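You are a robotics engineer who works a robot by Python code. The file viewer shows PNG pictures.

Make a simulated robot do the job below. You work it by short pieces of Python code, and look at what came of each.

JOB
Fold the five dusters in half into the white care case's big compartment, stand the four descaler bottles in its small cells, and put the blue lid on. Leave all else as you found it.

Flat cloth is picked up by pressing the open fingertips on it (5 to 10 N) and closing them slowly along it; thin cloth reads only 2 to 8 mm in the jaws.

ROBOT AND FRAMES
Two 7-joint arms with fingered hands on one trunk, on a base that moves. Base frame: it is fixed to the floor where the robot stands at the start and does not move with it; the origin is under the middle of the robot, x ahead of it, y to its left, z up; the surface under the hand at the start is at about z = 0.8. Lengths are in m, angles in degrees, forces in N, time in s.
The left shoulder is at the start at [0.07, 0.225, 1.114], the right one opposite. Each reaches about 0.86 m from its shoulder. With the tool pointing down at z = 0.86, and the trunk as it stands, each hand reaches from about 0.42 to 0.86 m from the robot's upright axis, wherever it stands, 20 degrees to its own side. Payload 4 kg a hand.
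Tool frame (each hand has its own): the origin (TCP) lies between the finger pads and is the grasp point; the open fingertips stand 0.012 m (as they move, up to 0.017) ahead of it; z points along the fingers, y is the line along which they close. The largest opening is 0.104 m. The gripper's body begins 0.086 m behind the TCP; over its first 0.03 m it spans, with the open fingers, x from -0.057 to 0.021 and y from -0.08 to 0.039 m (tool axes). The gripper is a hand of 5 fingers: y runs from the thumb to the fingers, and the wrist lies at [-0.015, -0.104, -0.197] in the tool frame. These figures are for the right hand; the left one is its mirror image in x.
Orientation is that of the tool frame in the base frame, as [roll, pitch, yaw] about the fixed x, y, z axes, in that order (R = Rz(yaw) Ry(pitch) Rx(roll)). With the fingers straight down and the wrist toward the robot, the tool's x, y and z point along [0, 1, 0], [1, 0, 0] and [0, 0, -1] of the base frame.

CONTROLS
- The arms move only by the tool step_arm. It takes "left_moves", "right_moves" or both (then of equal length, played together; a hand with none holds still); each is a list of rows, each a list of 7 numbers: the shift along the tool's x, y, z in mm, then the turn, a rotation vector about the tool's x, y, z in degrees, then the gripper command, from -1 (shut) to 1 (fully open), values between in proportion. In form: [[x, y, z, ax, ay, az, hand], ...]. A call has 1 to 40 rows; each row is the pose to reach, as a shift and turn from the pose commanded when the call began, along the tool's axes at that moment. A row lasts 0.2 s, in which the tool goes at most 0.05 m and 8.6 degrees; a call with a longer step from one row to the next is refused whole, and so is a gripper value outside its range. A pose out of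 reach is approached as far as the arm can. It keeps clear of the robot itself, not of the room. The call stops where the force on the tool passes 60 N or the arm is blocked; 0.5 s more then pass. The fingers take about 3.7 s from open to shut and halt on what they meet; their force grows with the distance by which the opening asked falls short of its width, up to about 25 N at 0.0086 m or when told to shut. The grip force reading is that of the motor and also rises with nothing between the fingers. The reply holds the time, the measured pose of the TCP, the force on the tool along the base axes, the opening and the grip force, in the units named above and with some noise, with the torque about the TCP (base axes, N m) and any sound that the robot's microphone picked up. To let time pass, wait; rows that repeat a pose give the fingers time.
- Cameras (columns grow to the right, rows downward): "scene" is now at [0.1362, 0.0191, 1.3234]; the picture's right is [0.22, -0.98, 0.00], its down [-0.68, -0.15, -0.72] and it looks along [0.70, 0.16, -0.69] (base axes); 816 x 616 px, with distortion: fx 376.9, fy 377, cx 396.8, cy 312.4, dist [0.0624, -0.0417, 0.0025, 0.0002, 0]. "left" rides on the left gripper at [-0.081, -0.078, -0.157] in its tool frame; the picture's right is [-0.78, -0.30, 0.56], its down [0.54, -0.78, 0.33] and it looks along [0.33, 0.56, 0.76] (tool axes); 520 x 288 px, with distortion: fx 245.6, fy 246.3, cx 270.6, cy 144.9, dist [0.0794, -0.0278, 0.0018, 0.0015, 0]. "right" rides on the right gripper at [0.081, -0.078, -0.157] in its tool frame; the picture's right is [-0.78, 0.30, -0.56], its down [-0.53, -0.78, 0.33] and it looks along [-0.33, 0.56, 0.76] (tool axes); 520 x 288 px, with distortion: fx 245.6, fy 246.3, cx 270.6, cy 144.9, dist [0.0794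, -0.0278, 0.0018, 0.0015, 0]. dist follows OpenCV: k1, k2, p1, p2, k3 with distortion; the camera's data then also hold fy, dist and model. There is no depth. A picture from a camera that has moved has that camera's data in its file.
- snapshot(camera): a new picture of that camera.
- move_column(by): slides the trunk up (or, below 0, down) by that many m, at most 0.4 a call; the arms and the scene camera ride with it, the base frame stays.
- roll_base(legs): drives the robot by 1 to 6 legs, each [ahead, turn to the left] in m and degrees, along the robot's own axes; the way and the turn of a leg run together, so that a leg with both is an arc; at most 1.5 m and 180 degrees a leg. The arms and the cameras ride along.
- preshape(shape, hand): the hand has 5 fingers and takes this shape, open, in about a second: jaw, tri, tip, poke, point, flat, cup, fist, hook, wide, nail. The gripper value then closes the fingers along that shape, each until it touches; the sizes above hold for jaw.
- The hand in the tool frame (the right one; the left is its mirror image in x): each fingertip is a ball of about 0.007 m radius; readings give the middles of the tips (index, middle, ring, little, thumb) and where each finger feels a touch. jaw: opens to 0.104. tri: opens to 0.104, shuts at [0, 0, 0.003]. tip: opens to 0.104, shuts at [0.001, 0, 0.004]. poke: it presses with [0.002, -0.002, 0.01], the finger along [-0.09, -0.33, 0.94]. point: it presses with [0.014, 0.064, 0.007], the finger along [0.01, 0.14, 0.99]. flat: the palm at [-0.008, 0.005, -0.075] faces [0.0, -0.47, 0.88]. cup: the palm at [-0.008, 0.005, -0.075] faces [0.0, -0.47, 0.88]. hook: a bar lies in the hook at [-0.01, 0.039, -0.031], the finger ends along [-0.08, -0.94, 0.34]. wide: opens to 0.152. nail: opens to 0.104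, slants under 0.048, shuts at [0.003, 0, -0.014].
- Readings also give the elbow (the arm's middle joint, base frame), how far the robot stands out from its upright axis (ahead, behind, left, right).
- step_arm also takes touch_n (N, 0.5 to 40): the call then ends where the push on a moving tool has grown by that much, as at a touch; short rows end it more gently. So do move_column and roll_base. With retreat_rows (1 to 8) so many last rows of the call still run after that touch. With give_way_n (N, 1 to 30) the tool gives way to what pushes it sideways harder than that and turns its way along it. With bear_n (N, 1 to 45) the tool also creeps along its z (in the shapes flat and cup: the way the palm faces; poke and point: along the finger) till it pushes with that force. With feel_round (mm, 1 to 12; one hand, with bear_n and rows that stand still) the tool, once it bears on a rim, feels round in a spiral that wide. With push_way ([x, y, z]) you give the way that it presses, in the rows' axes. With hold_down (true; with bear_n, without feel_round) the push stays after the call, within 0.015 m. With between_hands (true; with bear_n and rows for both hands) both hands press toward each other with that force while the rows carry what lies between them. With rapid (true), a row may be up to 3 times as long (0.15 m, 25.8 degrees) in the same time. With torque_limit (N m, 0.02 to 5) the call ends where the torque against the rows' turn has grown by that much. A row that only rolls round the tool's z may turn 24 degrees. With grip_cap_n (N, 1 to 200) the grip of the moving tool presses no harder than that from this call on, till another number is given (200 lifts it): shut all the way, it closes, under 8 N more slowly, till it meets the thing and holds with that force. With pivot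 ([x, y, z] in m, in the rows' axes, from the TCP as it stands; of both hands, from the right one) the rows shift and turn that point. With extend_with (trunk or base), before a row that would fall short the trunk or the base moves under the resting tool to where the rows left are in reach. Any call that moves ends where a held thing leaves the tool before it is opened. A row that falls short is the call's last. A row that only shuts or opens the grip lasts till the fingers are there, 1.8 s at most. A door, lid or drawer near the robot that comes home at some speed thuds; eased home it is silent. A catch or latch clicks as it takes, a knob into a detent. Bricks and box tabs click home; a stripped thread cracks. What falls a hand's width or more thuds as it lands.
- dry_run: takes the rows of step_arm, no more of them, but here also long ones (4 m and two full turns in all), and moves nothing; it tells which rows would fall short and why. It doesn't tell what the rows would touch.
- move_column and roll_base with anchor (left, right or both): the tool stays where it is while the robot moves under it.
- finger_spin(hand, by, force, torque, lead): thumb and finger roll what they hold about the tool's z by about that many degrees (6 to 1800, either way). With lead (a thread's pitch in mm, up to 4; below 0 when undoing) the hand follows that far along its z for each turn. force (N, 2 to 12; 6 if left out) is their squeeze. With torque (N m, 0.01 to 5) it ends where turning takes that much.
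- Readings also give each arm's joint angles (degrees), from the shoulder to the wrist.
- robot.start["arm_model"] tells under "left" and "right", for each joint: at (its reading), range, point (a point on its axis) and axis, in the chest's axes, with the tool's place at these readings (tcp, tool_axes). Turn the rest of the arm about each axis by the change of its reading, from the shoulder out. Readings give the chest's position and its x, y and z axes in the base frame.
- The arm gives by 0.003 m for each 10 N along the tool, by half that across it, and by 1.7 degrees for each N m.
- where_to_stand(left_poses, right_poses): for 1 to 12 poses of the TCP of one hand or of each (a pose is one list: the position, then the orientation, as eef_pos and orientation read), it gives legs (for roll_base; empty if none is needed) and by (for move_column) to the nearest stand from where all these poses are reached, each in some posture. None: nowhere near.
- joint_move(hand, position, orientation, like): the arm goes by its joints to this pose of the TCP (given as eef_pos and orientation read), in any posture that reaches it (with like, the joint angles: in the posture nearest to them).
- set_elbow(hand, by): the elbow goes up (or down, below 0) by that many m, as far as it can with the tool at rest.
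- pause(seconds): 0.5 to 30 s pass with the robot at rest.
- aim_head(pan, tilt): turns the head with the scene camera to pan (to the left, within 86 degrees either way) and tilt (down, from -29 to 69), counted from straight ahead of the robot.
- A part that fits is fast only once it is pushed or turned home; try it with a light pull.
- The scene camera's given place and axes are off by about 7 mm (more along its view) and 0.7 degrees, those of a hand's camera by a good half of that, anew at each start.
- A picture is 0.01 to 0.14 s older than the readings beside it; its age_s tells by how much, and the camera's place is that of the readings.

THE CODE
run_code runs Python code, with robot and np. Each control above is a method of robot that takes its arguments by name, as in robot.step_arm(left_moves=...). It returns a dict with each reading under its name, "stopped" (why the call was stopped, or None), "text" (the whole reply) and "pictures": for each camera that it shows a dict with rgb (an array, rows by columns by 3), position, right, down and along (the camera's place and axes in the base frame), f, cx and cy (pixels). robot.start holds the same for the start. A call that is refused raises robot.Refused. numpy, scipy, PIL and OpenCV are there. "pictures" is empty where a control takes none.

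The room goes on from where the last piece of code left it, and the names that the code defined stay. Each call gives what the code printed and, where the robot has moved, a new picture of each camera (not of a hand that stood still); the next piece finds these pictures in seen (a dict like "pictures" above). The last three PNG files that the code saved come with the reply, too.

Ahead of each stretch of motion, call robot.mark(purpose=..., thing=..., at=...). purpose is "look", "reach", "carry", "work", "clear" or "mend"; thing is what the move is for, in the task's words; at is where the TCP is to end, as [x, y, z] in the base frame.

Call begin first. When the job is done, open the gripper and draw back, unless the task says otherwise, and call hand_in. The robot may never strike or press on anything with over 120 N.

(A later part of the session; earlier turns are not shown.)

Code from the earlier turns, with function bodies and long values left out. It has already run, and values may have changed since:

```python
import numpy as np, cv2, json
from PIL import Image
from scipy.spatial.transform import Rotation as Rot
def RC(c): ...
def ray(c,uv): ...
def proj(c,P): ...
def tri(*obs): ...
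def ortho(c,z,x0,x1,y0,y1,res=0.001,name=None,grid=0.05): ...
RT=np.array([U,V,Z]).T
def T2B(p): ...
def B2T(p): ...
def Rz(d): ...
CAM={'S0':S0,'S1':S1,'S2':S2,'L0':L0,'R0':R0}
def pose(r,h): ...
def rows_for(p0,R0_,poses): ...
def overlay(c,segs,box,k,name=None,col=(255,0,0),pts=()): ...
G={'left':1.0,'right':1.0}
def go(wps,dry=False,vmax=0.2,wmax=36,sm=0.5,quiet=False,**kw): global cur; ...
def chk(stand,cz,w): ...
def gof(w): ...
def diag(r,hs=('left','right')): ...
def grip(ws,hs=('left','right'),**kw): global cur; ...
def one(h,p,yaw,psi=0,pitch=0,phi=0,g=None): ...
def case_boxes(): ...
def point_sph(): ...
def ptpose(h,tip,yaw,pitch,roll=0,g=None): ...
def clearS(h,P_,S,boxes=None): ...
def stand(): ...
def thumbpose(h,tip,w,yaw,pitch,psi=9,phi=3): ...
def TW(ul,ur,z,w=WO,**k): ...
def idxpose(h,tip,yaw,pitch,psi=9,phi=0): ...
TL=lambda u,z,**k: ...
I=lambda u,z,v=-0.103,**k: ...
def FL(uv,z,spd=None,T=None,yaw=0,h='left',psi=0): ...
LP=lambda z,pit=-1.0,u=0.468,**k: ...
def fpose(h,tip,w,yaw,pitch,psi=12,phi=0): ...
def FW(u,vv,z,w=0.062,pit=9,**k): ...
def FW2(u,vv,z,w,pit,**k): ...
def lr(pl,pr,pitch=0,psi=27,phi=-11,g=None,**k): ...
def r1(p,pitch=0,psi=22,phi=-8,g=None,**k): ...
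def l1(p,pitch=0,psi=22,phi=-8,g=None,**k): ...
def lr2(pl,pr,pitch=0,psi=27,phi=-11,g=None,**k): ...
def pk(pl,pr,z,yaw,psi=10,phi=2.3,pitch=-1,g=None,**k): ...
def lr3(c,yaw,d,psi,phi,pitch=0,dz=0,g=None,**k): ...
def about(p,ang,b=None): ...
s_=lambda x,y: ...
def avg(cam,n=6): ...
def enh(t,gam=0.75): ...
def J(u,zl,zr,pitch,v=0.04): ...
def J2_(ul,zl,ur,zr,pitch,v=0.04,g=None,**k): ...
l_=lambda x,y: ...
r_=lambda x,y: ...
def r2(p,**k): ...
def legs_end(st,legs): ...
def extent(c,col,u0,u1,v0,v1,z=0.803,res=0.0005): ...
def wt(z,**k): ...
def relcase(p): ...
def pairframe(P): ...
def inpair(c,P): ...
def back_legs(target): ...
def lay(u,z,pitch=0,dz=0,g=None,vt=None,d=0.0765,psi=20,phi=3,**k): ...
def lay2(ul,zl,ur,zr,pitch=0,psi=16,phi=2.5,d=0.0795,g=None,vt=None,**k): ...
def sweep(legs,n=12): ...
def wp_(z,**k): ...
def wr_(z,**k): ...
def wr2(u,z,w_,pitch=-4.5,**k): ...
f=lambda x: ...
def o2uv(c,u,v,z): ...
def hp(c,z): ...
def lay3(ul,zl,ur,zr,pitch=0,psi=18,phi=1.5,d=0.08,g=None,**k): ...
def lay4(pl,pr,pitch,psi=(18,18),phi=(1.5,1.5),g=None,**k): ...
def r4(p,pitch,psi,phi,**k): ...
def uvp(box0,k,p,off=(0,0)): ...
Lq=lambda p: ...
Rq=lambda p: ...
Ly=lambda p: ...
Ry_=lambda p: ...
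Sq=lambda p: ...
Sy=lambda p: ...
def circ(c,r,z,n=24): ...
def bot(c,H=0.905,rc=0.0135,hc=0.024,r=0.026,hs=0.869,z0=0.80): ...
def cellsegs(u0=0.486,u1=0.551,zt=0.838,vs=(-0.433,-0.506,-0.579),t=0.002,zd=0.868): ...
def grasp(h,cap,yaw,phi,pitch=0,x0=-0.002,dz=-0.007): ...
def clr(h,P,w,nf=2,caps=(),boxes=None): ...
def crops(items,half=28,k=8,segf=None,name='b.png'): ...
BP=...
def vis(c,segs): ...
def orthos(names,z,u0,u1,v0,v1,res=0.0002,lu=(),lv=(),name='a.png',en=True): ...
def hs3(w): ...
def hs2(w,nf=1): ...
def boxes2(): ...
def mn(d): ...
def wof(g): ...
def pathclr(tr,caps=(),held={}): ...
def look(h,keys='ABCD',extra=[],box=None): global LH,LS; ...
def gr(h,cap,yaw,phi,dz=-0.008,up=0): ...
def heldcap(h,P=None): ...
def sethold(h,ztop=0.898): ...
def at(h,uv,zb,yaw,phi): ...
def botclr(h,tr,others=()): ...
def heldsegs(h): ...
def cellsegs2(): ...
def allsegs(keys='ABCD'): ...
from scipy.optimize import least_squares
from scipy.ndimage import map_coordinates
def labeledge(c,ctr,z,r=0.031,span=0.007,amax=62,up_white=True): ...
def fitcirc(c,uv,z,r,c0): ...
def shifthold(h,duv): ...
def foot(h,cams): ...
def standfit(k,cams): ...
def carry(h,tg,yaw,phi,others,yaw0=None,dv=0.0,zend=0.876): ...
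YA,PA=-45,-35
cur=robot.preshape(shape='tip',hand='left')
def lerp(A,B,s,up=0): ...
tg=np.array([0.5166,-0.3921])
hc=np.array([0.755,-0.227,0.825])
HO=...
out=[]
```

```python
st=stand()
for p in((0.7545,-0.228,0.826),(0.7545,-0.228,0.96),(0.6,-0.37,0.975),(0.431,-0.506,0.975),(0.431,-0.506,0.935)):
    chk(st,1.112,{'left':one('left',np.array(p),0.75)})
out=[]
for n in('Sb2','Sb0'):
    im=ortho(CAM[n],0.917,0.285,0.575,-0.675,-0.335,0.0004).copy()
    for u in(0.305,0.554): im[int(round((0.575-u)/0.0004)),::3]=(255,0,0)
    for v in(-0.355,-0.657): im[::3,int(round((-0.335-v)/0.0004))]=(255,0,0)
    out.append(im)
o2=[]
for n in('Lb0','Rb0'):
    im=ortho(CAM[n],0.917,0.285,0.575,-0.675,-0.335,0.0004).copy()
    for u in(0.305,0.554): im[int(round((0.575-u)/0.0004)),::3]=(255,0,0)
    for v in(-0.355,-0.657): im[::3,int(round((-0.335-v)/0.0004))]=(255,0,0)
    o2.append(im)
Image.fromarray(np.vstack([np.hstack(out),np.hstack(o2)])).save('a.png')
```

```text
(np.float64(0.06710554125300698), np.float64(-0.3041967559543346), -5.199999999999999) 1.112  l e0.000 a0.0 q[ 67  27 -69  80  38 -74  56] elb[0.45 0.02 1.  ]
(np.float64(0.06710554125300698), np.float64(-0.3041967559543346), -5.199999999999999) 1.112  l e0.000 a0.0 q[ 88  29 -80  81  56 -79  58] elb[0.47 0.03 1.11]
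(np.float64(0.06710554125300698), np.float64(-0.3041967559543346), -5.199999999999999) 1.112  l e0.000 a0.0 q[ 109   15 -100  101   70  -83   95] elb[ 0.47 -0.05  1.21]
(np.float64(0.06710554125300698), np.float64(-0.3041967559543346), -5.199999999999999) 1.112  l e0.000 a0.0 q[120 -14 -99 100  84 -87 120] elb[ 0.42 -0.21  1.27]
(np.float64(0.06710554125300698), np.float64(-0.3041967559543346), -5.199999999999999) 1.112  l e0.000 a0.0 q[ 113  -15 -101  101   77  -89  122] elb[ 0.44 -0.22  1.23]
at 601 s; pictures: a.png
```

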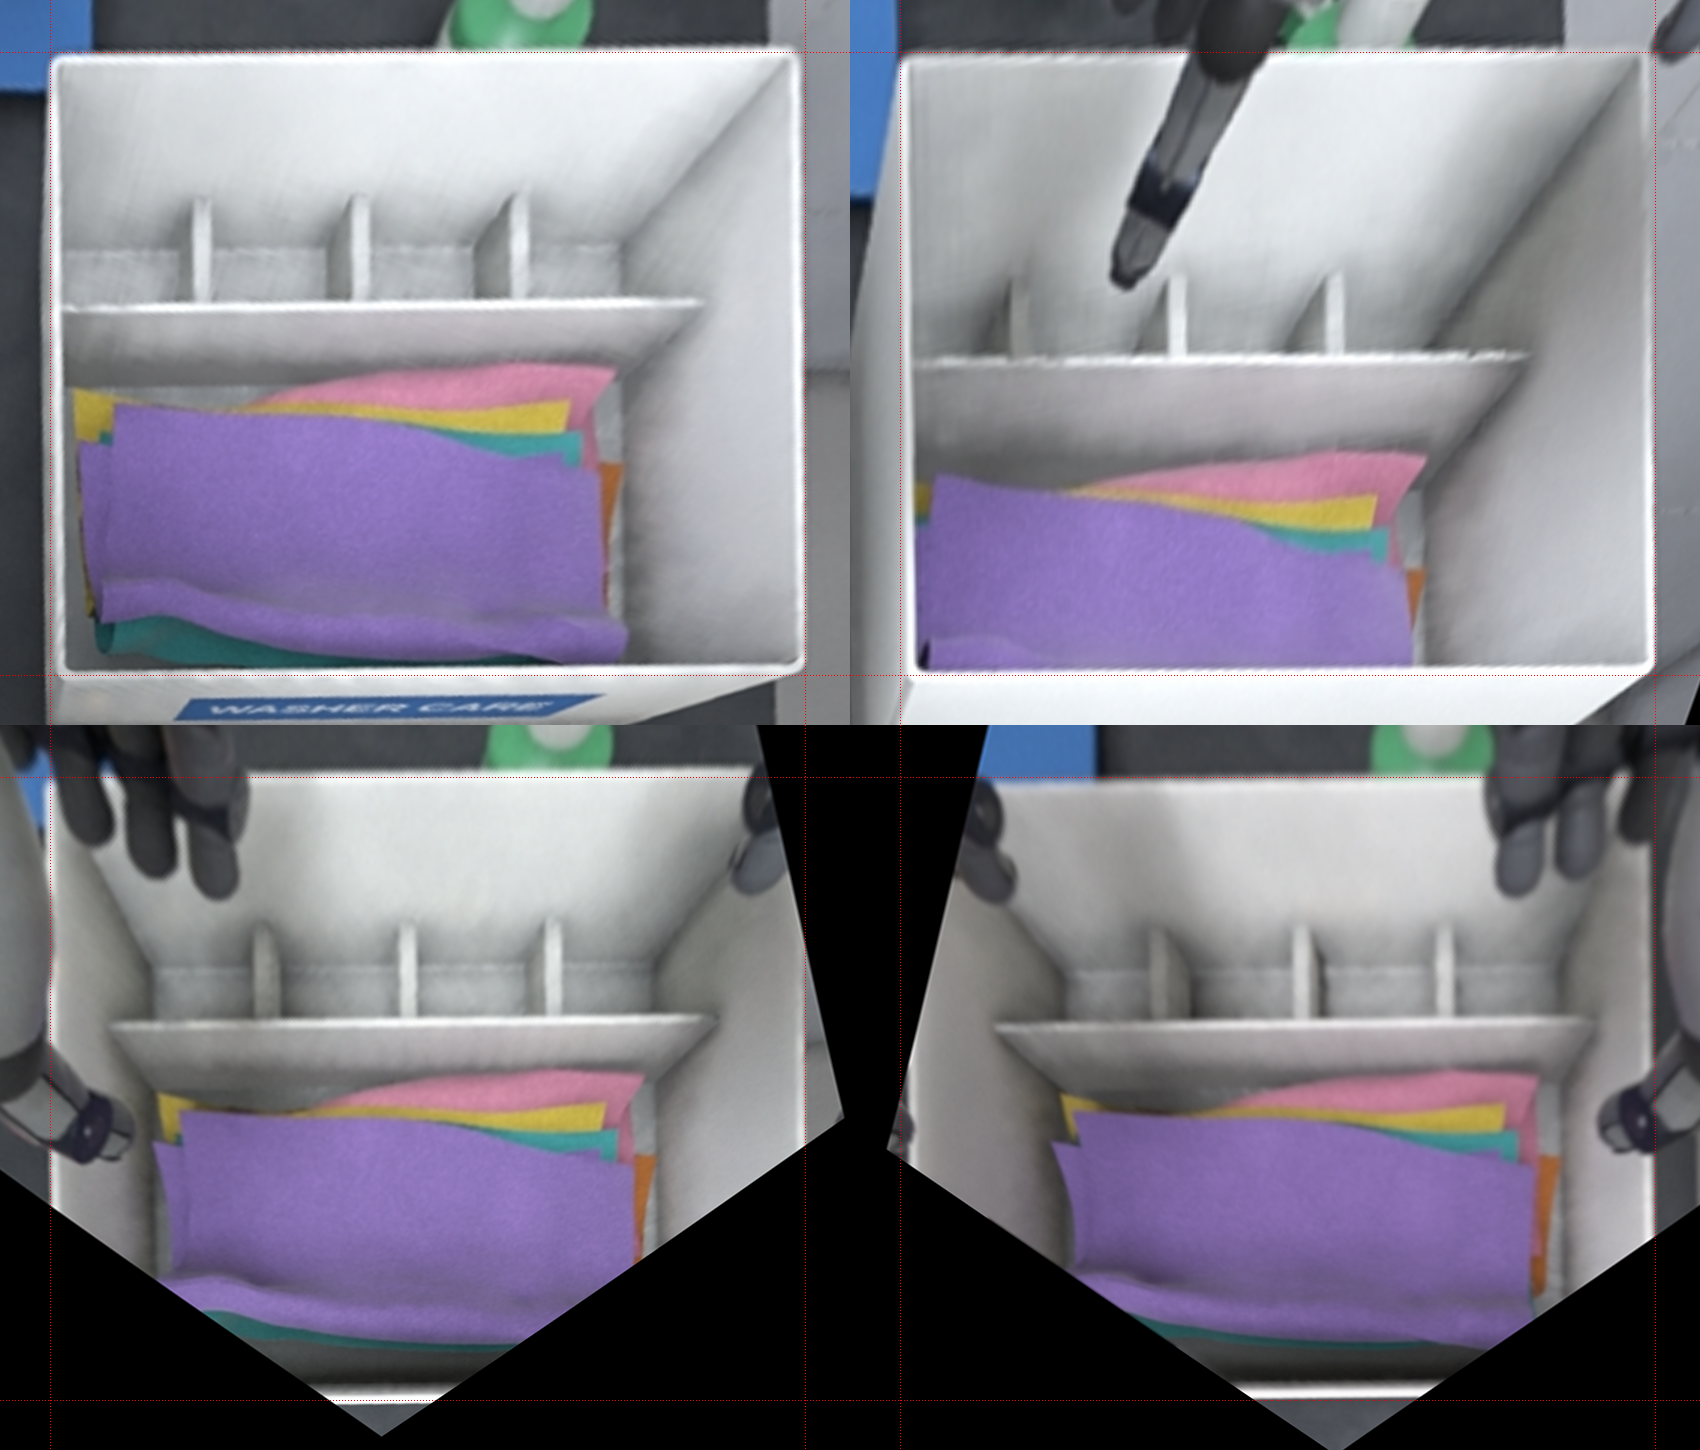

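```python
p0,R0=pose(cur,'left')
HC=np.array([0.7545,-0.2262]);CC=np.array([0.4297,-0.5057])
def lp(uv,z,yaw=0.75,g=None): return one('left',np.r_[uv,z],yaw,g=g)
seq=[(p0+[0,0,0.06],R0,0),lp(HC,0.89,g=0),lp(HC,0.826,g=0),lp(HC,0.9,g=0),lp((0.68,-0.29),0.975,g=0),lp((0.55,-0.4),0.975,g=0),lp(CC,0.975,g=0),lp(CC,0.925,g=0)]
rows=rows_for(p0,R0,seq)
print(robot.dry_run(left_moves=rows)['text'])
```

```text
every row is in reach
left fingertips at the last pose, as now bent (base frame): [[0.594, -0.322, 0.921], [0.57, -0.321, 0.983], [0.564, -0.306, 0.99], [0.558, -0.295, 0.994], [0.557, -0.336, 0.921]]
at 601 s; pictures: scene
```

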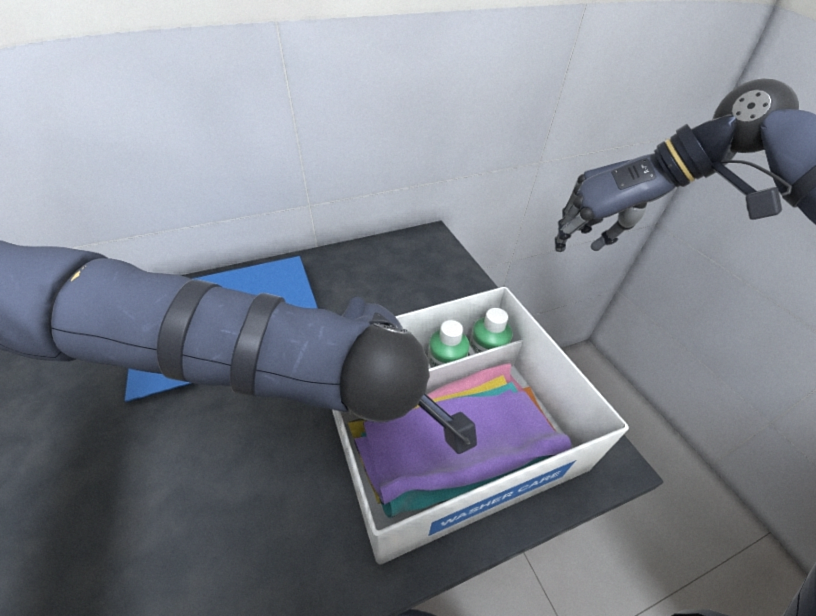

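```python
p0,R0=pose(cur,'left')
robot.mark(purpose='clear',thing='fourth descaler bottle',at=[float(x) for x in p0+[0,0,0.06]])
grip([0.034,0.038,0.038],hs=('left',))
p0,R0=pose(cur,'left')
GU=HC+[0,-0.004]
P=lp(GU,0.885)[:2]
wps=[{'left':(p0+T2B([-0.004,-0.004,0.035]),R0,None),'v':0.07},{'left':(p0+T2B([0.005,0.004,0.068]),R0,gof(0.044))},
     {'left':(*lerp((p0+[0,0,0.07],R0),P,0.6,0.035),gof(0.075))},{'left':(*P,gof(0.1))}]
tr=go(wps,dry=True);pc=pathclr(tr,caps=[BP[k] for k in 'BCD']);print(pc)
print([mn(clr('left',t[:2],wof(t[2]),caps=[BP['A']])) for t in tr['left'][:8]])
if cur['left_grip_width']>0.035 and min(v[0] for v in pc.values())>=1:
    robot.mark(purpose='reach',thing='blue lid',at=[float(x) for x in lp(GU,0.826)[0]])
    go(wps)
    cur=robot.preshape(shape='jaw',hand='left');G['left']=1.0;print(cur['left_fingertips'])
def rect(c,a,b,z,yaw):
    R=Rz(yaw)[:2,:2];P=[np.r_[np.array(c[:2])+R@[sa*a/2,sb*b/2],z] for sa,sb in((1,1),(1,-1),(-1,-1),(-1,1))]
    return [(P[i],P[(i+1)%4]) for i in range(4)]
ls=rect(HC,0.253,0.302,0.812,0.75)+rect(HC,0.019,0.088,0.838,0.75)+rect(HC,0.019,0.088,0.812,0.75)+rect(CC,0.249,0.30,0.917,0.75)
look('left','ABCD',ls,box=(100,200,660,580) and None)
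overlay(LS,ls,(100,220,660,580),3,'b.png');CAM['Ll1']=LH;CAM['Sl1']=LS
```

```text
602.9 None
   left z 0.8969 w 0.0388 gf 0.0 Ftool [-2.2 -2.1 -0.2] Mtool [-0.3   0.21 -0.31] tip z [0.8926 0.9413 0.9587 0.9701 0.8947] y [ 0.0249 -0.0044 -0.0082 -0.0076 -0.0259] None
15 rows; every row is in reach
left fingertips at the last pose, as now bent (base frame): [[0.812, 0.05, 0.881], [0.782, 0.048, 0.933], [0.772, 0.062, 0.942], [0.768, 0.073, 0.948], [0.764, 0.032, 0.882]]
{'lfar': (6, 0), 'lL': (4, 0), 'ldiv': (22, 0), 'lb2': (14, 0), 'hands': (259, 3)}
[{'far': 6, 'L': 4, 'div': 22, 'b0': 2}, {'far': 7, 'L': 5, 'div': 29, 'b0': 2}, {'far': 9, 'L': 9, 'b0': 9}, {'far': 14, 'L': 16, 'b0': 27}, {'far': 26, 'L': 26}, {}, {}, {}]
t 606.4 stopped None base [ 0.067 -0.304] -5.2 chest 1.1132
  left [ 0.7551 -0.2308  0.8857] rpy(T) [-0.5 -0.2  0.5] F [-1.  -0.7 -1.7] w 0.0948 gf 0.1 q [85.4, 30.3, -88.2, 82.0, 53.5, -69.8, 64.0] elb [0.46 0.03 1.09]
   left joints allow a turn about the tool's z of: [100.0, -90.0]
[[-0.0061, 0.0573, 0.0025], [0.0107, 0.0521, 0.0037], [0.0279, 0.0511, 0.0016], [0.0426, 0.047, -0.015], [0.0008, -0.0586, 0.0018]]
at 608 s; pictures: scene, left, a.png, b.png
```

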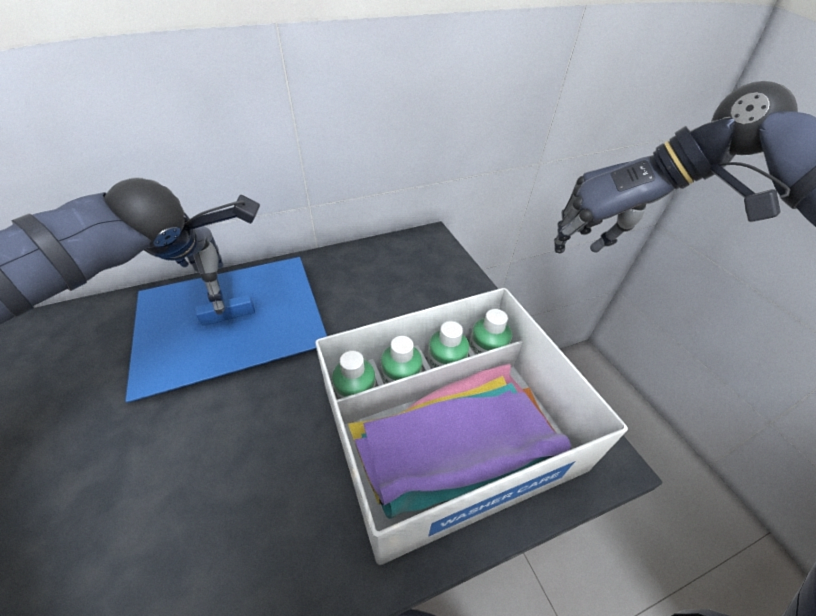

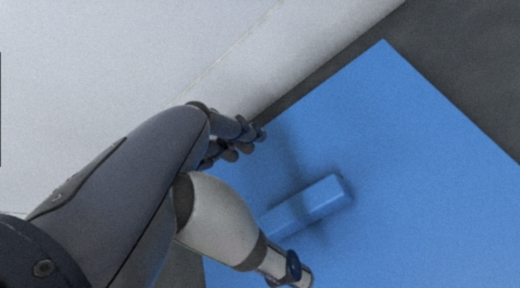

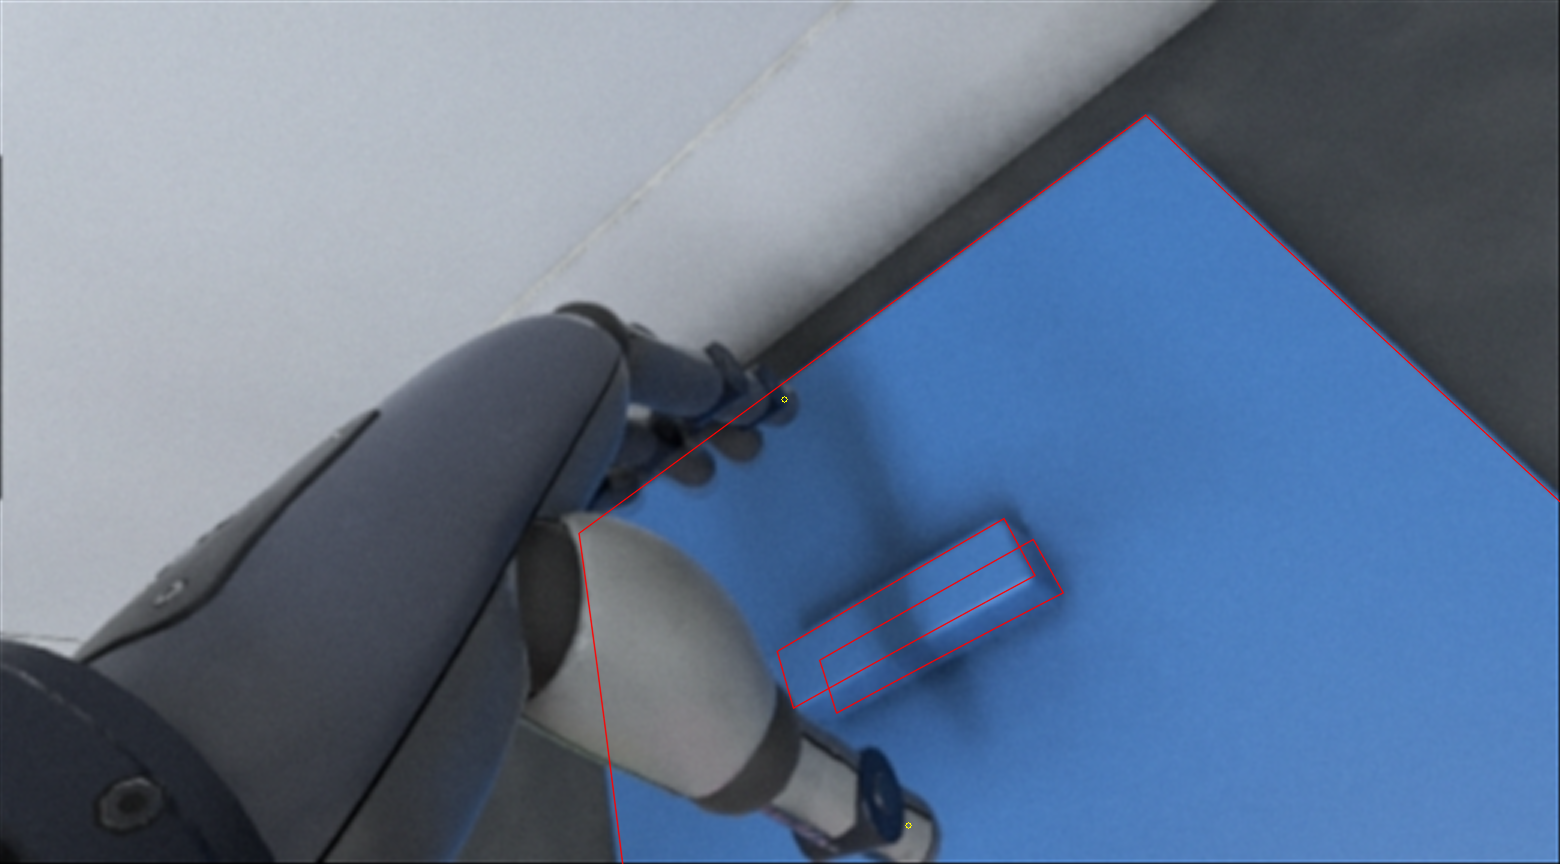

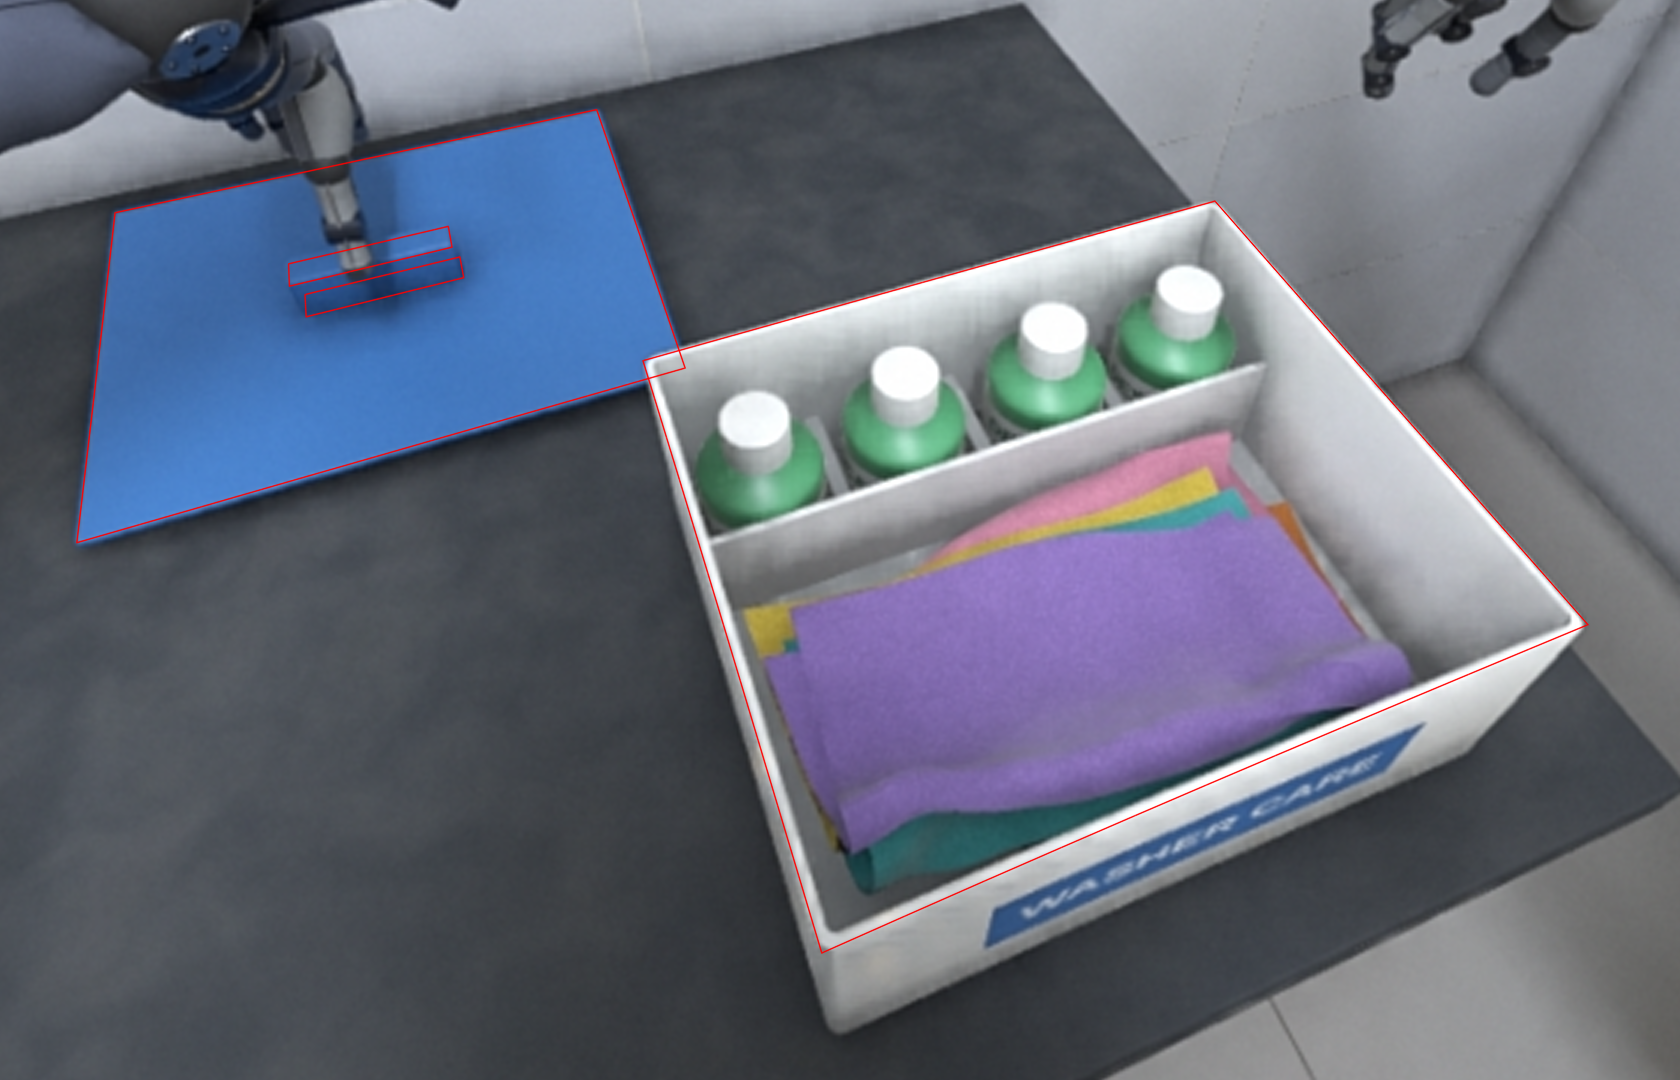

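```python
CAM['Rl1']=avg('right');CAM['Sl1']=avg('scene',8)
GU=HC+[0.0005,-0.004]
go([{'left':lp(GU,0.85,g=gof(0.06)),'T':1.2},{'left':lp(GU,0.827,g=gof(0.034)),'T':0.9}],vmax=0.06)
grip([0.024,0.015,0.0,0.0],hs=('left',),grip_cap_n=200)
print(cur['left_fingertips'])
look('left','',ls);overlay(LS,ls,(100,220,360,420),6,'b.png');CAM['Ll2']=LH;CAM['Sl2']=LS
```

```text
t 610.6 stopped None base [ 0.067 -0.304] -5.2 chest 1.1133
  left [ 0.7552 -0.2302  0.8266] rpy(T) [0.3 0.1 0.9] F [ 0.5 -0.6  0.5] w 0.036 gf 0.0 q [79.8, 29.0, -89.7, 79.5, 48.3, -66.1, 66.3] elb [0.46 0.03 1.06]
   left joints allow a turn about the tool's z of: [100.0, -90.0]
612.5 None
   left z 0.8263 w 0.0168 gf 24.4 Ftool [-0.7  0.4 -0.5] Mtool [-0.    0.01  0.01] tip z [0.8234 0.8238 0.8263 0.8384 0.8232] y [ 0.0148  0.0146  0.0155  0.014  -0.016 ] [[-0.0049, 0.011, 0.0026], [0.01, 0.0102, 0.0028], [0.0282, 0.0098, 0.0002], [0.0435, 0.0088, -0.0126], [-0.0013, -0.0111, 0.0028]]
[[-0.0052, 0.0148, 0.0028], [0.0112, 0.0146, 0.0025], [0.0282, 0.0155, 0.0001], [0.0429, 0.014, -0.0119], [-0.0007, -0.016, 0.0031]]
at 613 s; pictures: scene, left, a.png, b.png
```

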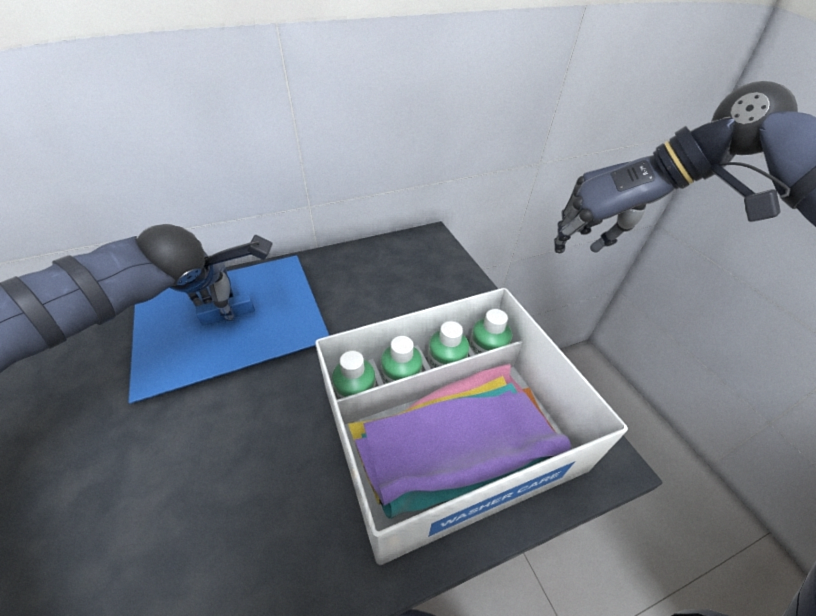

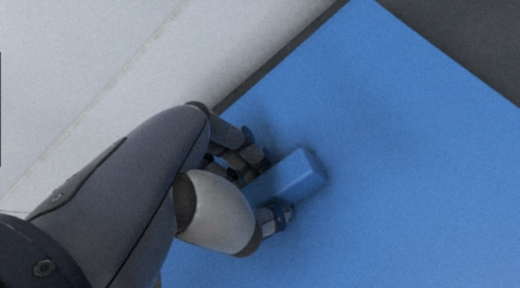

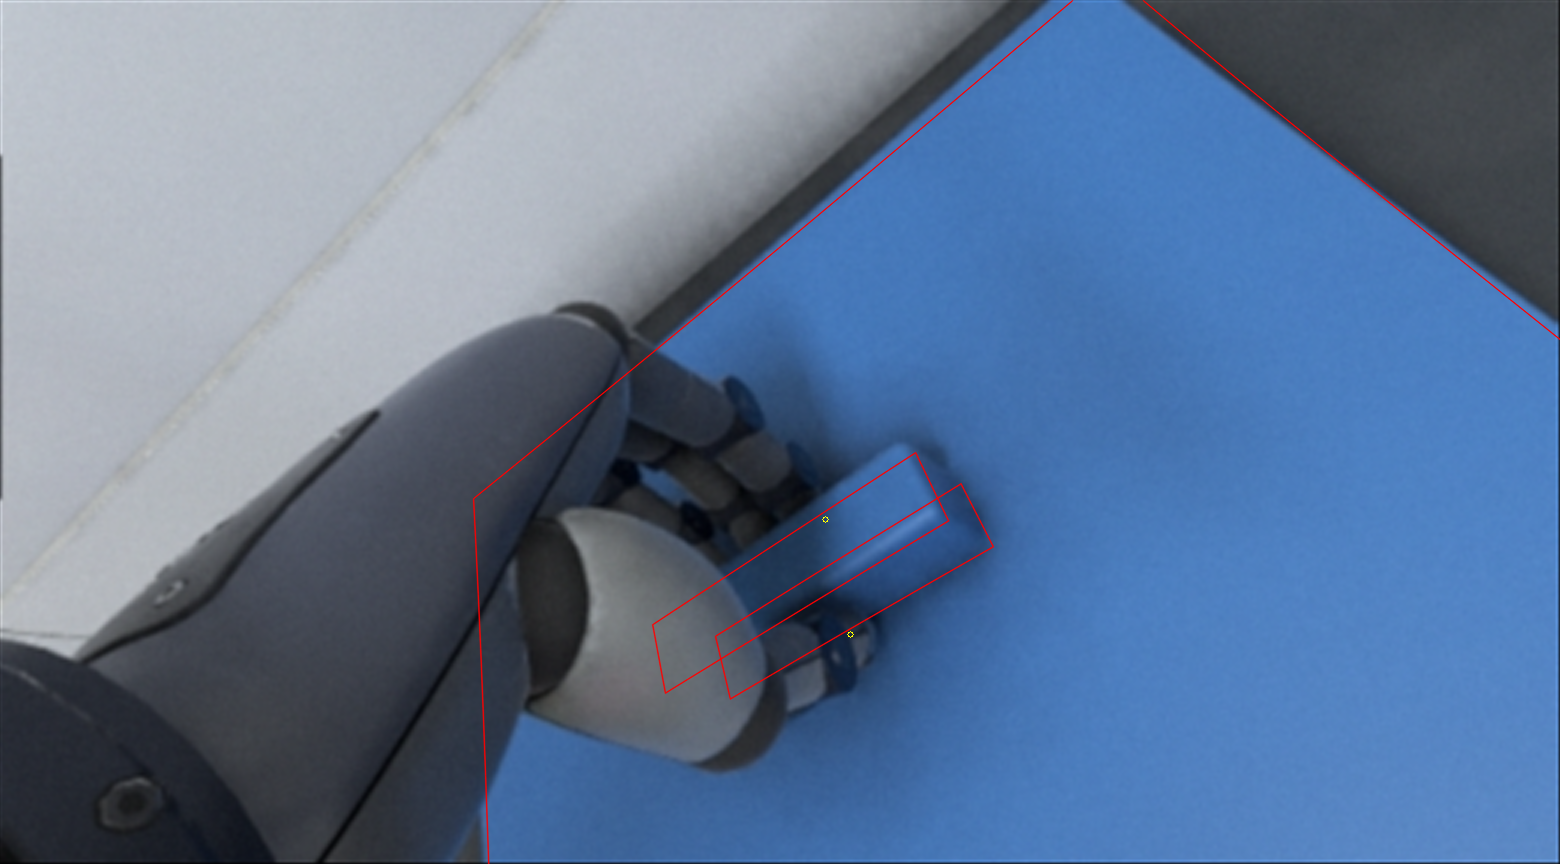

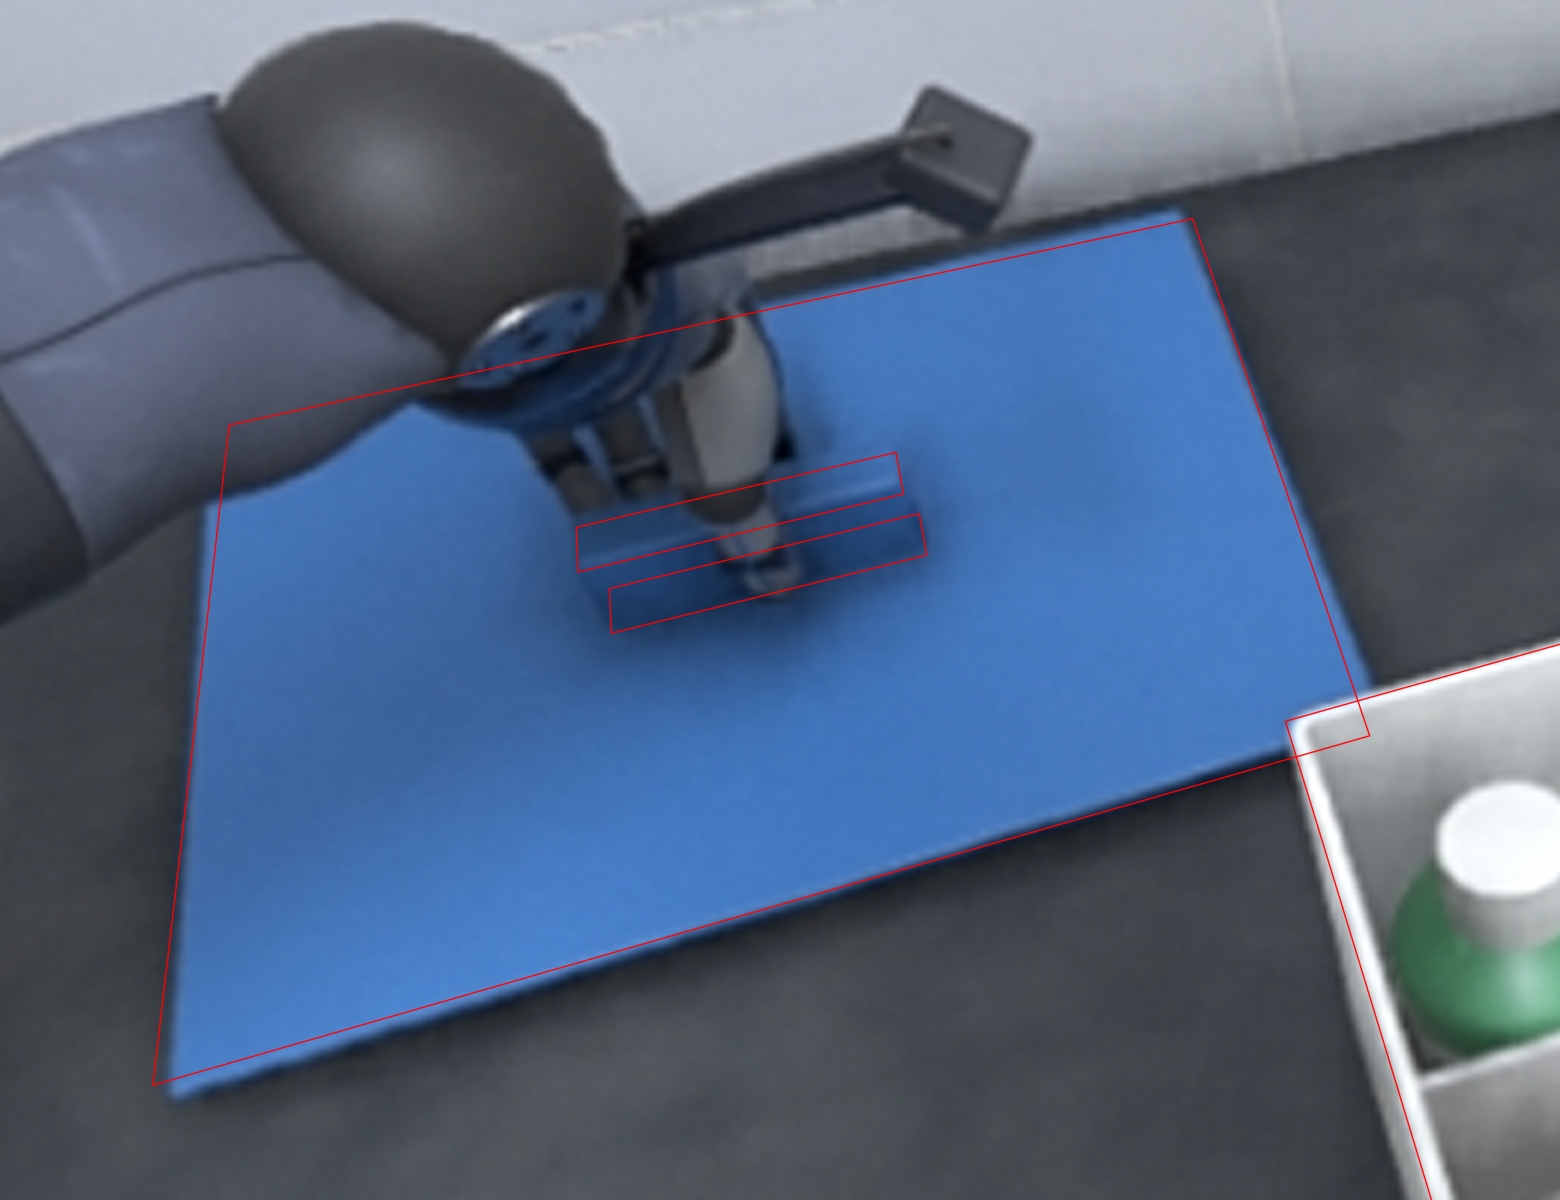

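```python
def lidframe(x):  # u,v,z,roll,pitch,yaw(deg) in T
    return np.array(x[:3]),Rot.from_euler('xyz',x[3:6],degrees=True).as_matrix()
def lidedges(x,a,b,t,c):
    o,R=lidframe(x);E=[];cl=(c['position']-o)@R
    for ax,sg in((0,1),(0,-1),(1,1),(1,-1)):
        h=(a/2,b/2);z=-t if sg*cl[ax]>h[ax] else 0
        p=np.zeros(3);p[ax]=sg*h[ax];p[2]=z;d=np.zeros(3);d[1-ax]=h[1-ax];n=np.zeros(3);n[ax]=sg
        E.append((o+R@(p-d),o+R@(p+d),R@n))
    return E
def findedges(c,x,a,b,t,rng=7):
    im=c['rgb'].astype(float);bl=im[...,2]-im[...,0];obs=[]
    for k,(A,B,n) in enumerate(lidedges(x,a,b,t,c)):
        for s in np.linspace(0.03,0.97,48):
            P=A+(B-A)*s;Q=(P-c['position'])@RC(c)
            if Q[2]<0.03 or Q[0]**2+Q[1]**2>2*Q[2]**2: continue
            q=proj(c,P);tg_=proj(c,P+(B-A)*0.01)-q;nn=np.array([-tg_[1],tg_[0]]);nn/=np.linalg.norm(nn)
            if nn@(proj(c,P+n*0.003)-q)<0: nn=-nn
            ss=np.linspace(-rng,rng,8*rng+1);X=q+ss[:,None]*nn
            if X.min()<1 or X[:,0].max()>bl.shape[1]-2 or X[:,1].max()>bl.shape[0]-2: continue
            g=map_coordinates(bl,[X[:,1],X[:,0]],order=1);hi=g[:5].mean();lo=g[-5:].mean()
            if hi<70 or lo>32: continue
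            i=np.where(g<(hi+lo)/2)[0][0]
            if i<4 or i>len(g)-5: continue
            j=ss[i-1]+(g[i-1]-(hi+lo)/2)/(g[i-1]-g[i])*0.25
            obs.append((k,q+j*nn))
    return obs
def lidres(x,a,b,t,data):
    r=[]
    for c,obs in data:
        if not obs: continue
        E=lidedges(x,a,b,t,c);D=ray(c,[o[1] for o in obs])
        for (k,_),d in zip(obs,D):
            A,B,n=E[k];m=np.cross(A-c['position'],B-c['position']);m/=np.linalg.norm(m);r.append(d@m*c['f'])
    return np.array(r)
LIDD=[0.253,0.302,0.004]
def fitlid(cams,x0,free=(0,1,5),dims=False,prior=None,rng=7):
    x=np.array(x0,float);dd=np.array(LIDD,float)
    sc=np.array([1e-3,1e-3,1e-3,1,1,1])
    for it in range(3):
        data=[(c,findedges(c,x,*dd,rng=rng if it==0 else 5)) for c in cams]
        def f(y):
            xx=x.copy();xx[list(free)]+=y[:len(free)]*sc[list(free)];d2=dd.copy()
            if dims:d2[:2]+=y[len(free):]*1e-3
            r=lidres(xx,*d2,data)
            if prior is not None: r=np.r_[r,(xx-x0)/sc*np.array(prior)]
            return r
        s=least_squares(f,np.zeros(len(free)+2*dims),loss='soft_l1',f_scale=0.4)
        x[list(free)]+=s.x[:len(free)]*sc[list(free)]
        if dims:dd[:2]+=s.x[len(free):]*1e-3
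    print('  fit',np.round(x[:3],4),np.round(x[3:],2),np.round(dd,4),'rms %.2f'%np.std(s.fun),[np.bincount([o[0] for o in ob],minlength=4).tolist() for c,ob in data])
    return x
x0=np.array([0.7545,-0.2262,0.812,0,0,0.75])
for names in(['Sb2'],['Sb1'],['Ll1'],['Sl1'],['Lb1','Rb1','Rb5','Ll1','Sb2','Sb1']):
    print(names);fitlid([CAM[n] for n in names],x0,dims=len(names)>1 or names[0][0]=='S',free=(0,1,5) if len(names)==1 else (0,1,2,5))
print('held');x1=x0+[0.001,0,0,0,0,2]
for names in(['Sl2'],['Ll2'],['Sl2','Ll2']): xh=fitlid([CAM[n] for n in names],x1)
```

```text
['Sb2']
  fit [ 0.7551 -0.2269  0.812 ] [0.   0.   0.65] [0.2532 0.3041 0.004 ] rms 0.07 [[43, 45, 48, 46]]
['Sb1']
  fit [ 0.7539 -0.2262  0.812 ] [0.   0.   0.64] [0.2534 0.3044 0.004 ] rms 0.23 [[48, 48, 48, 48]]
['Ll1']
  fit [ 0.7544 -0.2269  0.812 ] [0.   0.   0.76] [0.253 0.302 0.004] rms 0.49 [[31, 0, 5, 31]]
['Sl1']
  fit [ 0.7549 -0.2266  0.812 ] [0.   0.   0.68] [0.2531 0.3039 0.004 ] rms 0.06 [[43, 45, 48, 46]]
['Lb1', 'Rb1', 'Rb5', 'Ll1', 'Sb2', 'Sb1']
  fit [ 0.7542 -0.2263  0.8117] [0.   0.   0.58] [0.2538 0.304  0.004 ] rms 0.52 [[17, 18, 8, 48], [27, 30, 0, 48], [30, 1, 23, 22], [32, 0, 5, 31], [43, 45, 48, 45], [48, 48, 48, 48]]
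held
  fit [ 0.757  -0.2267  0.812 ] [0.   0.   2.69] [0.253 0.302 0.004] rms 0.44 [[24, 45, 43, 47]]
  fit [ 0.7569 -0.2267  0.812 ] [0.   0.   2.71] [0.253 0.302 0.004] rms 0.35 [[28, 0, 3, 25]]
  fit [ 0.7569 -0.2267  0.812 ] [0.   0.   2.69] [0.253 0.302 0.004] rms 0.42 [[24, 45, 43, 47], [28, 0, 3, 25]]
at 613 s; pictures: none, as the robot has not moved
```

```python
LIDD=[0.2532,0.304,0.004]
import matplotlib; matplotlib.use('Agg'); import matplotlib.pyplot as plt
def rimprof(c,ax):
    im=c['rgb'].astype(float).mean(2);R=Rz(0.67)[:2,:2];ds=np.arange(-0.012,0.0081,0.0002)
    for i,(nm,a,sg) in enumerate((('far',0,1),('near',0,-1),('left',1,1),('right',1,-1))):
        h=(0.1245,0.15)
        for s0,s1 in((-0.9,-0.5),(-0.2,0.2),(0.5,0.9)):
            pr=[]
            for s in np.linspace(s0,s1,25):
                L=np.zeros((len(ds),2));L[:,a]=sg*(h[a]+ds);L[:,1-a]=s*h[1-a]
                q=proj(c,np.c_[CC+L@R.T,np.full(len(ds),0.917)]);pr.append(map_coordinates(im,[q[:,1],q[:,0]],order=3,prefilter=False,cval=np.nan))
            ax[i].plot(ds*1000,np.nanmean(pr,0),label=str((s0+s1)/2))
        ax[i].set_title(nm);ax[i].grid();ax[i].legend()
try:
    fig,ax=plt.subplots(2,4,figsize=(18,9));rimprof(CAM['Sl1'],ax[0]);rimprof(CAM['Rl1'],ax[1]);plt.tight_layout();plt.savefig('a.png',dpi=90);plt.close()
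except Exception as e: print(e)
```

```text
Traceback (most recent call last):
  File "code247", line 2, in <module>
    import matplotlib; matplotlib.use('Agg'); import matplotlib.pyplot as plt
    ^^^^^^^^^^^^^^^^^
ModuleNotFoundError: No module named 'matplotlib'
at 613 s; pictures: none, as the robot has not moved
```

```python
from scipy.signal import find_peaks
def rimprof(c,CC=CC,z=0.917):
    im=c['rgb'].astype(float).mean(2);R=Rz(0.67)[:2,:2];ds=np.arange(-0.010,0.0061,0.0001)
    for i,(nm,a,sg) in enumerate((('far',0,1),('near',0,-1),('left',1,1),('right',1,-1))):
        h=(0.1245,0.15);o=nm
        for s0,s1 in((-0.9,-0.5),(-0.2,0.2),(0.5,0.9)):
            pr=[]
            for s in np.linspace(s0,s1,25):
                L=np.zeros((len(ds),2));L[:,a]=sg*(h[a]+ds);L[:,1-a]=s*h[1-a]
                P=np.c_[CC+L@R.T,np.full(len(ds),z)];Q=(P-c['position'])@RC(c)
                if Q[:,2].min()<0.03 or (Q[:,0]**2+Q[:,1]**2>2*Q[:,2]**2).any(): continue
                q=proj(c,P)
                if q.min()<2 or q[:,0].max()>im.shape[1]-3 or q[:,1].max()>im.shape[0]-3: continue
                pr.append(map_coordinates(im,[q[:,1],q[:,0]],order=3,prefilter=False))
            if len(pr)<5: o+=' | -';continue
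            g=np.gradient(np.mean(pr,0))*10
            o+=' | in %.1f(%d) out %.1f(%d)'%(ds[np.argmax(g)]*1000,g.max(),ds[np.argmin(g)]*1000,g.min())
        print(o)
for n in('Sl1','Sb2','Rl1','Rp','Lb0','Rb0'): print(n);rimprof(CAM[n])
```

```text
Sl1
far | in -4.2(5) out 0.8(-45) | in -4.1(4) out 0.8(-48) | in -3.4(10) out 0.8(-48)
near | in -2.8(63) out 0.7(-13) | in -3.0(95) out -6.0(-19) | in -3.2(78) out 0.3(-18)
left | in -3.8(56) out 4.2(-42) | in -3.8(54) out 4.2(-40) | in -3.9(50) out 1.4(-42)
right | in -3.7(17) out -0.1(-48) | in -3.9(13) out 0.1(-49) | in -3.8(13) out 0.3(-32)
Sb2
far | in -4.7(3) out 0.7(-47) | in -4.1(2) out 0.7(-42) | in -3.4(8) out 0.8(-48)
near | in -2.8(59) out 0.7(-15) | in -3.0(96) out -6.0(-18) | in -3.1(73) out 0.3(-17)
left | in -3.9(51) out 4.1(-44) | in -3.9(51) out 4.1(-43) | in -3.9(32) out 1.5(-41)
right | in -3.4(16) out -0.0(-35) | in -3.6(13) out 0.2(-41) | in -3.5(11) out 0.5(-30)
Rl1
far | in -4.9(6) out -0.1(-40) | in -5.5(5) out -0.3(-30) | -
near | - | - | -
left | - | - | -
right | - | in -3.6(34) out 0.2(-26) | in -3.7(30) out 0.4(-22)
Rp
far | in -4.9(5) out -0.1(-41) | in -5.4(5) out -0.3(-31) | -
near | - | - | -
left | - | - | -
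right | - | in -3.6(34) out 0.1(-27) | in -3.8(30) out 0.4(-21)
Lb0
far | in -2.2(6) out 2.6(-37) | in -2.6(4) out 2.5(-39) | in -9.5(2) out 2.7(-2)
near | - | in -2.3(66) out 1.3(-161) | -
left | - | in -2.5(3) out 1.3(-10) | in -3.1(11) out 1.1(-26)
right | - | in -2.3(13) out 1.0(-40) | -
Rb0
far | in -10.0(1) out -1.0(-3) | in -6.0(3) out -0.2(-32) | in -5.5(6) out -0.5(-15)
near | - | in -4.3(56) out -0.6(-124) | -
left | - | - | -
right | - | in -5.0(3) out -0.3(-12) | in 6.0(8) out 0.2(-17)
at 613 s; pictures: none, as the robot has not moved
```

```python
CC=np.array([0.4297,-0.5058]);CY=0.67
def setlid(x):
    global LH_
    p,R=pose(cur,'left');o,Rl=lidframe(x);LH_=(R.T@(T2B(o)-p),R.T@RT@Rl)
def lidpose(P=None):
    p,R=P if P is not None else pose(cur,'left')
    return np.r_[B2T(p+R@LH_[0]),Rot.from_matrix(RT.T@R@LH_[1]).as_euler('xyz',degrees=True)]
def forlid(x,g=None):
    o,Rl=lidframe(x);R=RT@Rl@LH_[1].T
    return (T2B(o)-R@LH_[0],R,g)
setlid(xh)
a=xh[:2];m=lambda s:a+(CC-a)*s
wps=[{'left':forlid([*a,0.83,0,0,2.69]),'v':0.06},{'left':forlid([*m(0.04),0.90,0,0,2.5])},{'left':forlid([*m(0.14),0.958,0,0,2.2])},{'left':forlid([*m(0.35),0.972,0,0,1.7])},
     {'left':forlid([*m(0.85),0.968,0,0,0.8])},{'left':forlid([*CC,0.955,0,0,CY]),'v':0.1},{'left':forlid([*CC,0.939,0,0,CY]),'v':0.05}]
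tr=go(wps,dry=True,vmax=0.15)
for t in tr['left']:
    x=lidpose(t[:2]);print(np.round([x[0]-0.127,x[1]-0.152,x[2]-0.012],3),end=' ')
print(pathclr(tr))
robot.mark(purpose='carry',thing='blue lid',at=[float(v) for v in forlid([*CC,0.921,0,0,CY])[0]])
go(wps,vmax=0.15)
def lidlook():
    global LS,LH,LR
    LS=avg('scene',6);LH=avg('left',4);LR=avg('right',4);x=lidpose();print('model',np.round(x[:3],4),np.round(x[3:],2))
    s=rect(x,0.2532,0.304,x[2],x[5])+rect(CC,0.249,0.3,0.917,CY)
    overlay(LS,s,(290,250,660,580),4,'a.png')
    Image.fromarray(np.vstack([overlay(c,vis(c,s),(0,0,520,288),3) for c in(LH,LR)])).save('b.png')
    return x
x=lidlook()
```

```text
24 rows; every row is in reach
left fingertips at the last pose, as now bent (base frame): [[0.593, -0.333, 0.951], [0.587, -0.318, 0.951], [0.582, -0.301, 0.954], [0.576, -0.288, 0.966], [0.562, -0.339, 0.951]]
[ 0.63  -0.379  0.803] [ 0.63  -0.379  0.811] [ 0.627 -0.381  0.829] [ 0.623 -0.385  0.854] [ 0.616 -0.391  0.882] [ 0.605 -0.4    0.908] [ 0.591 -0.412  0.93 ] [ 0.573 -0.427  0.945] [ 0.552 -0.445  0.952] [ 0.53  -0.464  0.957] [ 0.507 -0.483  0.959] [ 0.485 -0.503  0.959] [ 0.462 -0.522  0.959] [ 0.439 -0.541  0.958] [ 0.416 -0.561  0.958] [ 0.394 -0.58   0.957] [ 0.371 -0.599  0.956] [ 0.351 -0.616  0.955] [ 0.335 -0.631  0.951] [ 0.32  -0.643  0.947] [ 0.309 -0.653  0.942] [ 0.303 -0.657  0.935] [ 0.303 -0.658  0.929] [ 0.303 -0.658  0.927] {'hands': (184, 23)}
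t 617.6 stopped None base [ 0.067 -0.304] -5.2 chest 1.1129
  left [ 0.4278 -0.5104  0.9538] rpy(T) [ 0.4  0.2 -1. ] F [ 0.3 -0.  -4.7] w 0.0144 gf 25.2 q [104.1, -14.1, -92.1, 100.0, 70.1, -99.8, 116.6] elb [ 0.45 -0.21  1.19]
   left joints allow a turn about the tool's z of: [190.0, -20.0] | left_touch: [[-0.0072, 0.0108, 0.0039], [0.011, 0.0102, 0.0034], [0.0271, 0.0085, 0.0004], [0.0436, 0.0077, -0.0124], [0.0004, -0.0113, 0.0035]]
model [ 0.4295 -0.5069  0.9395] [0.1  0.1  0.99]
at 618 s; pictures: scene, left, a.png, b.png
```

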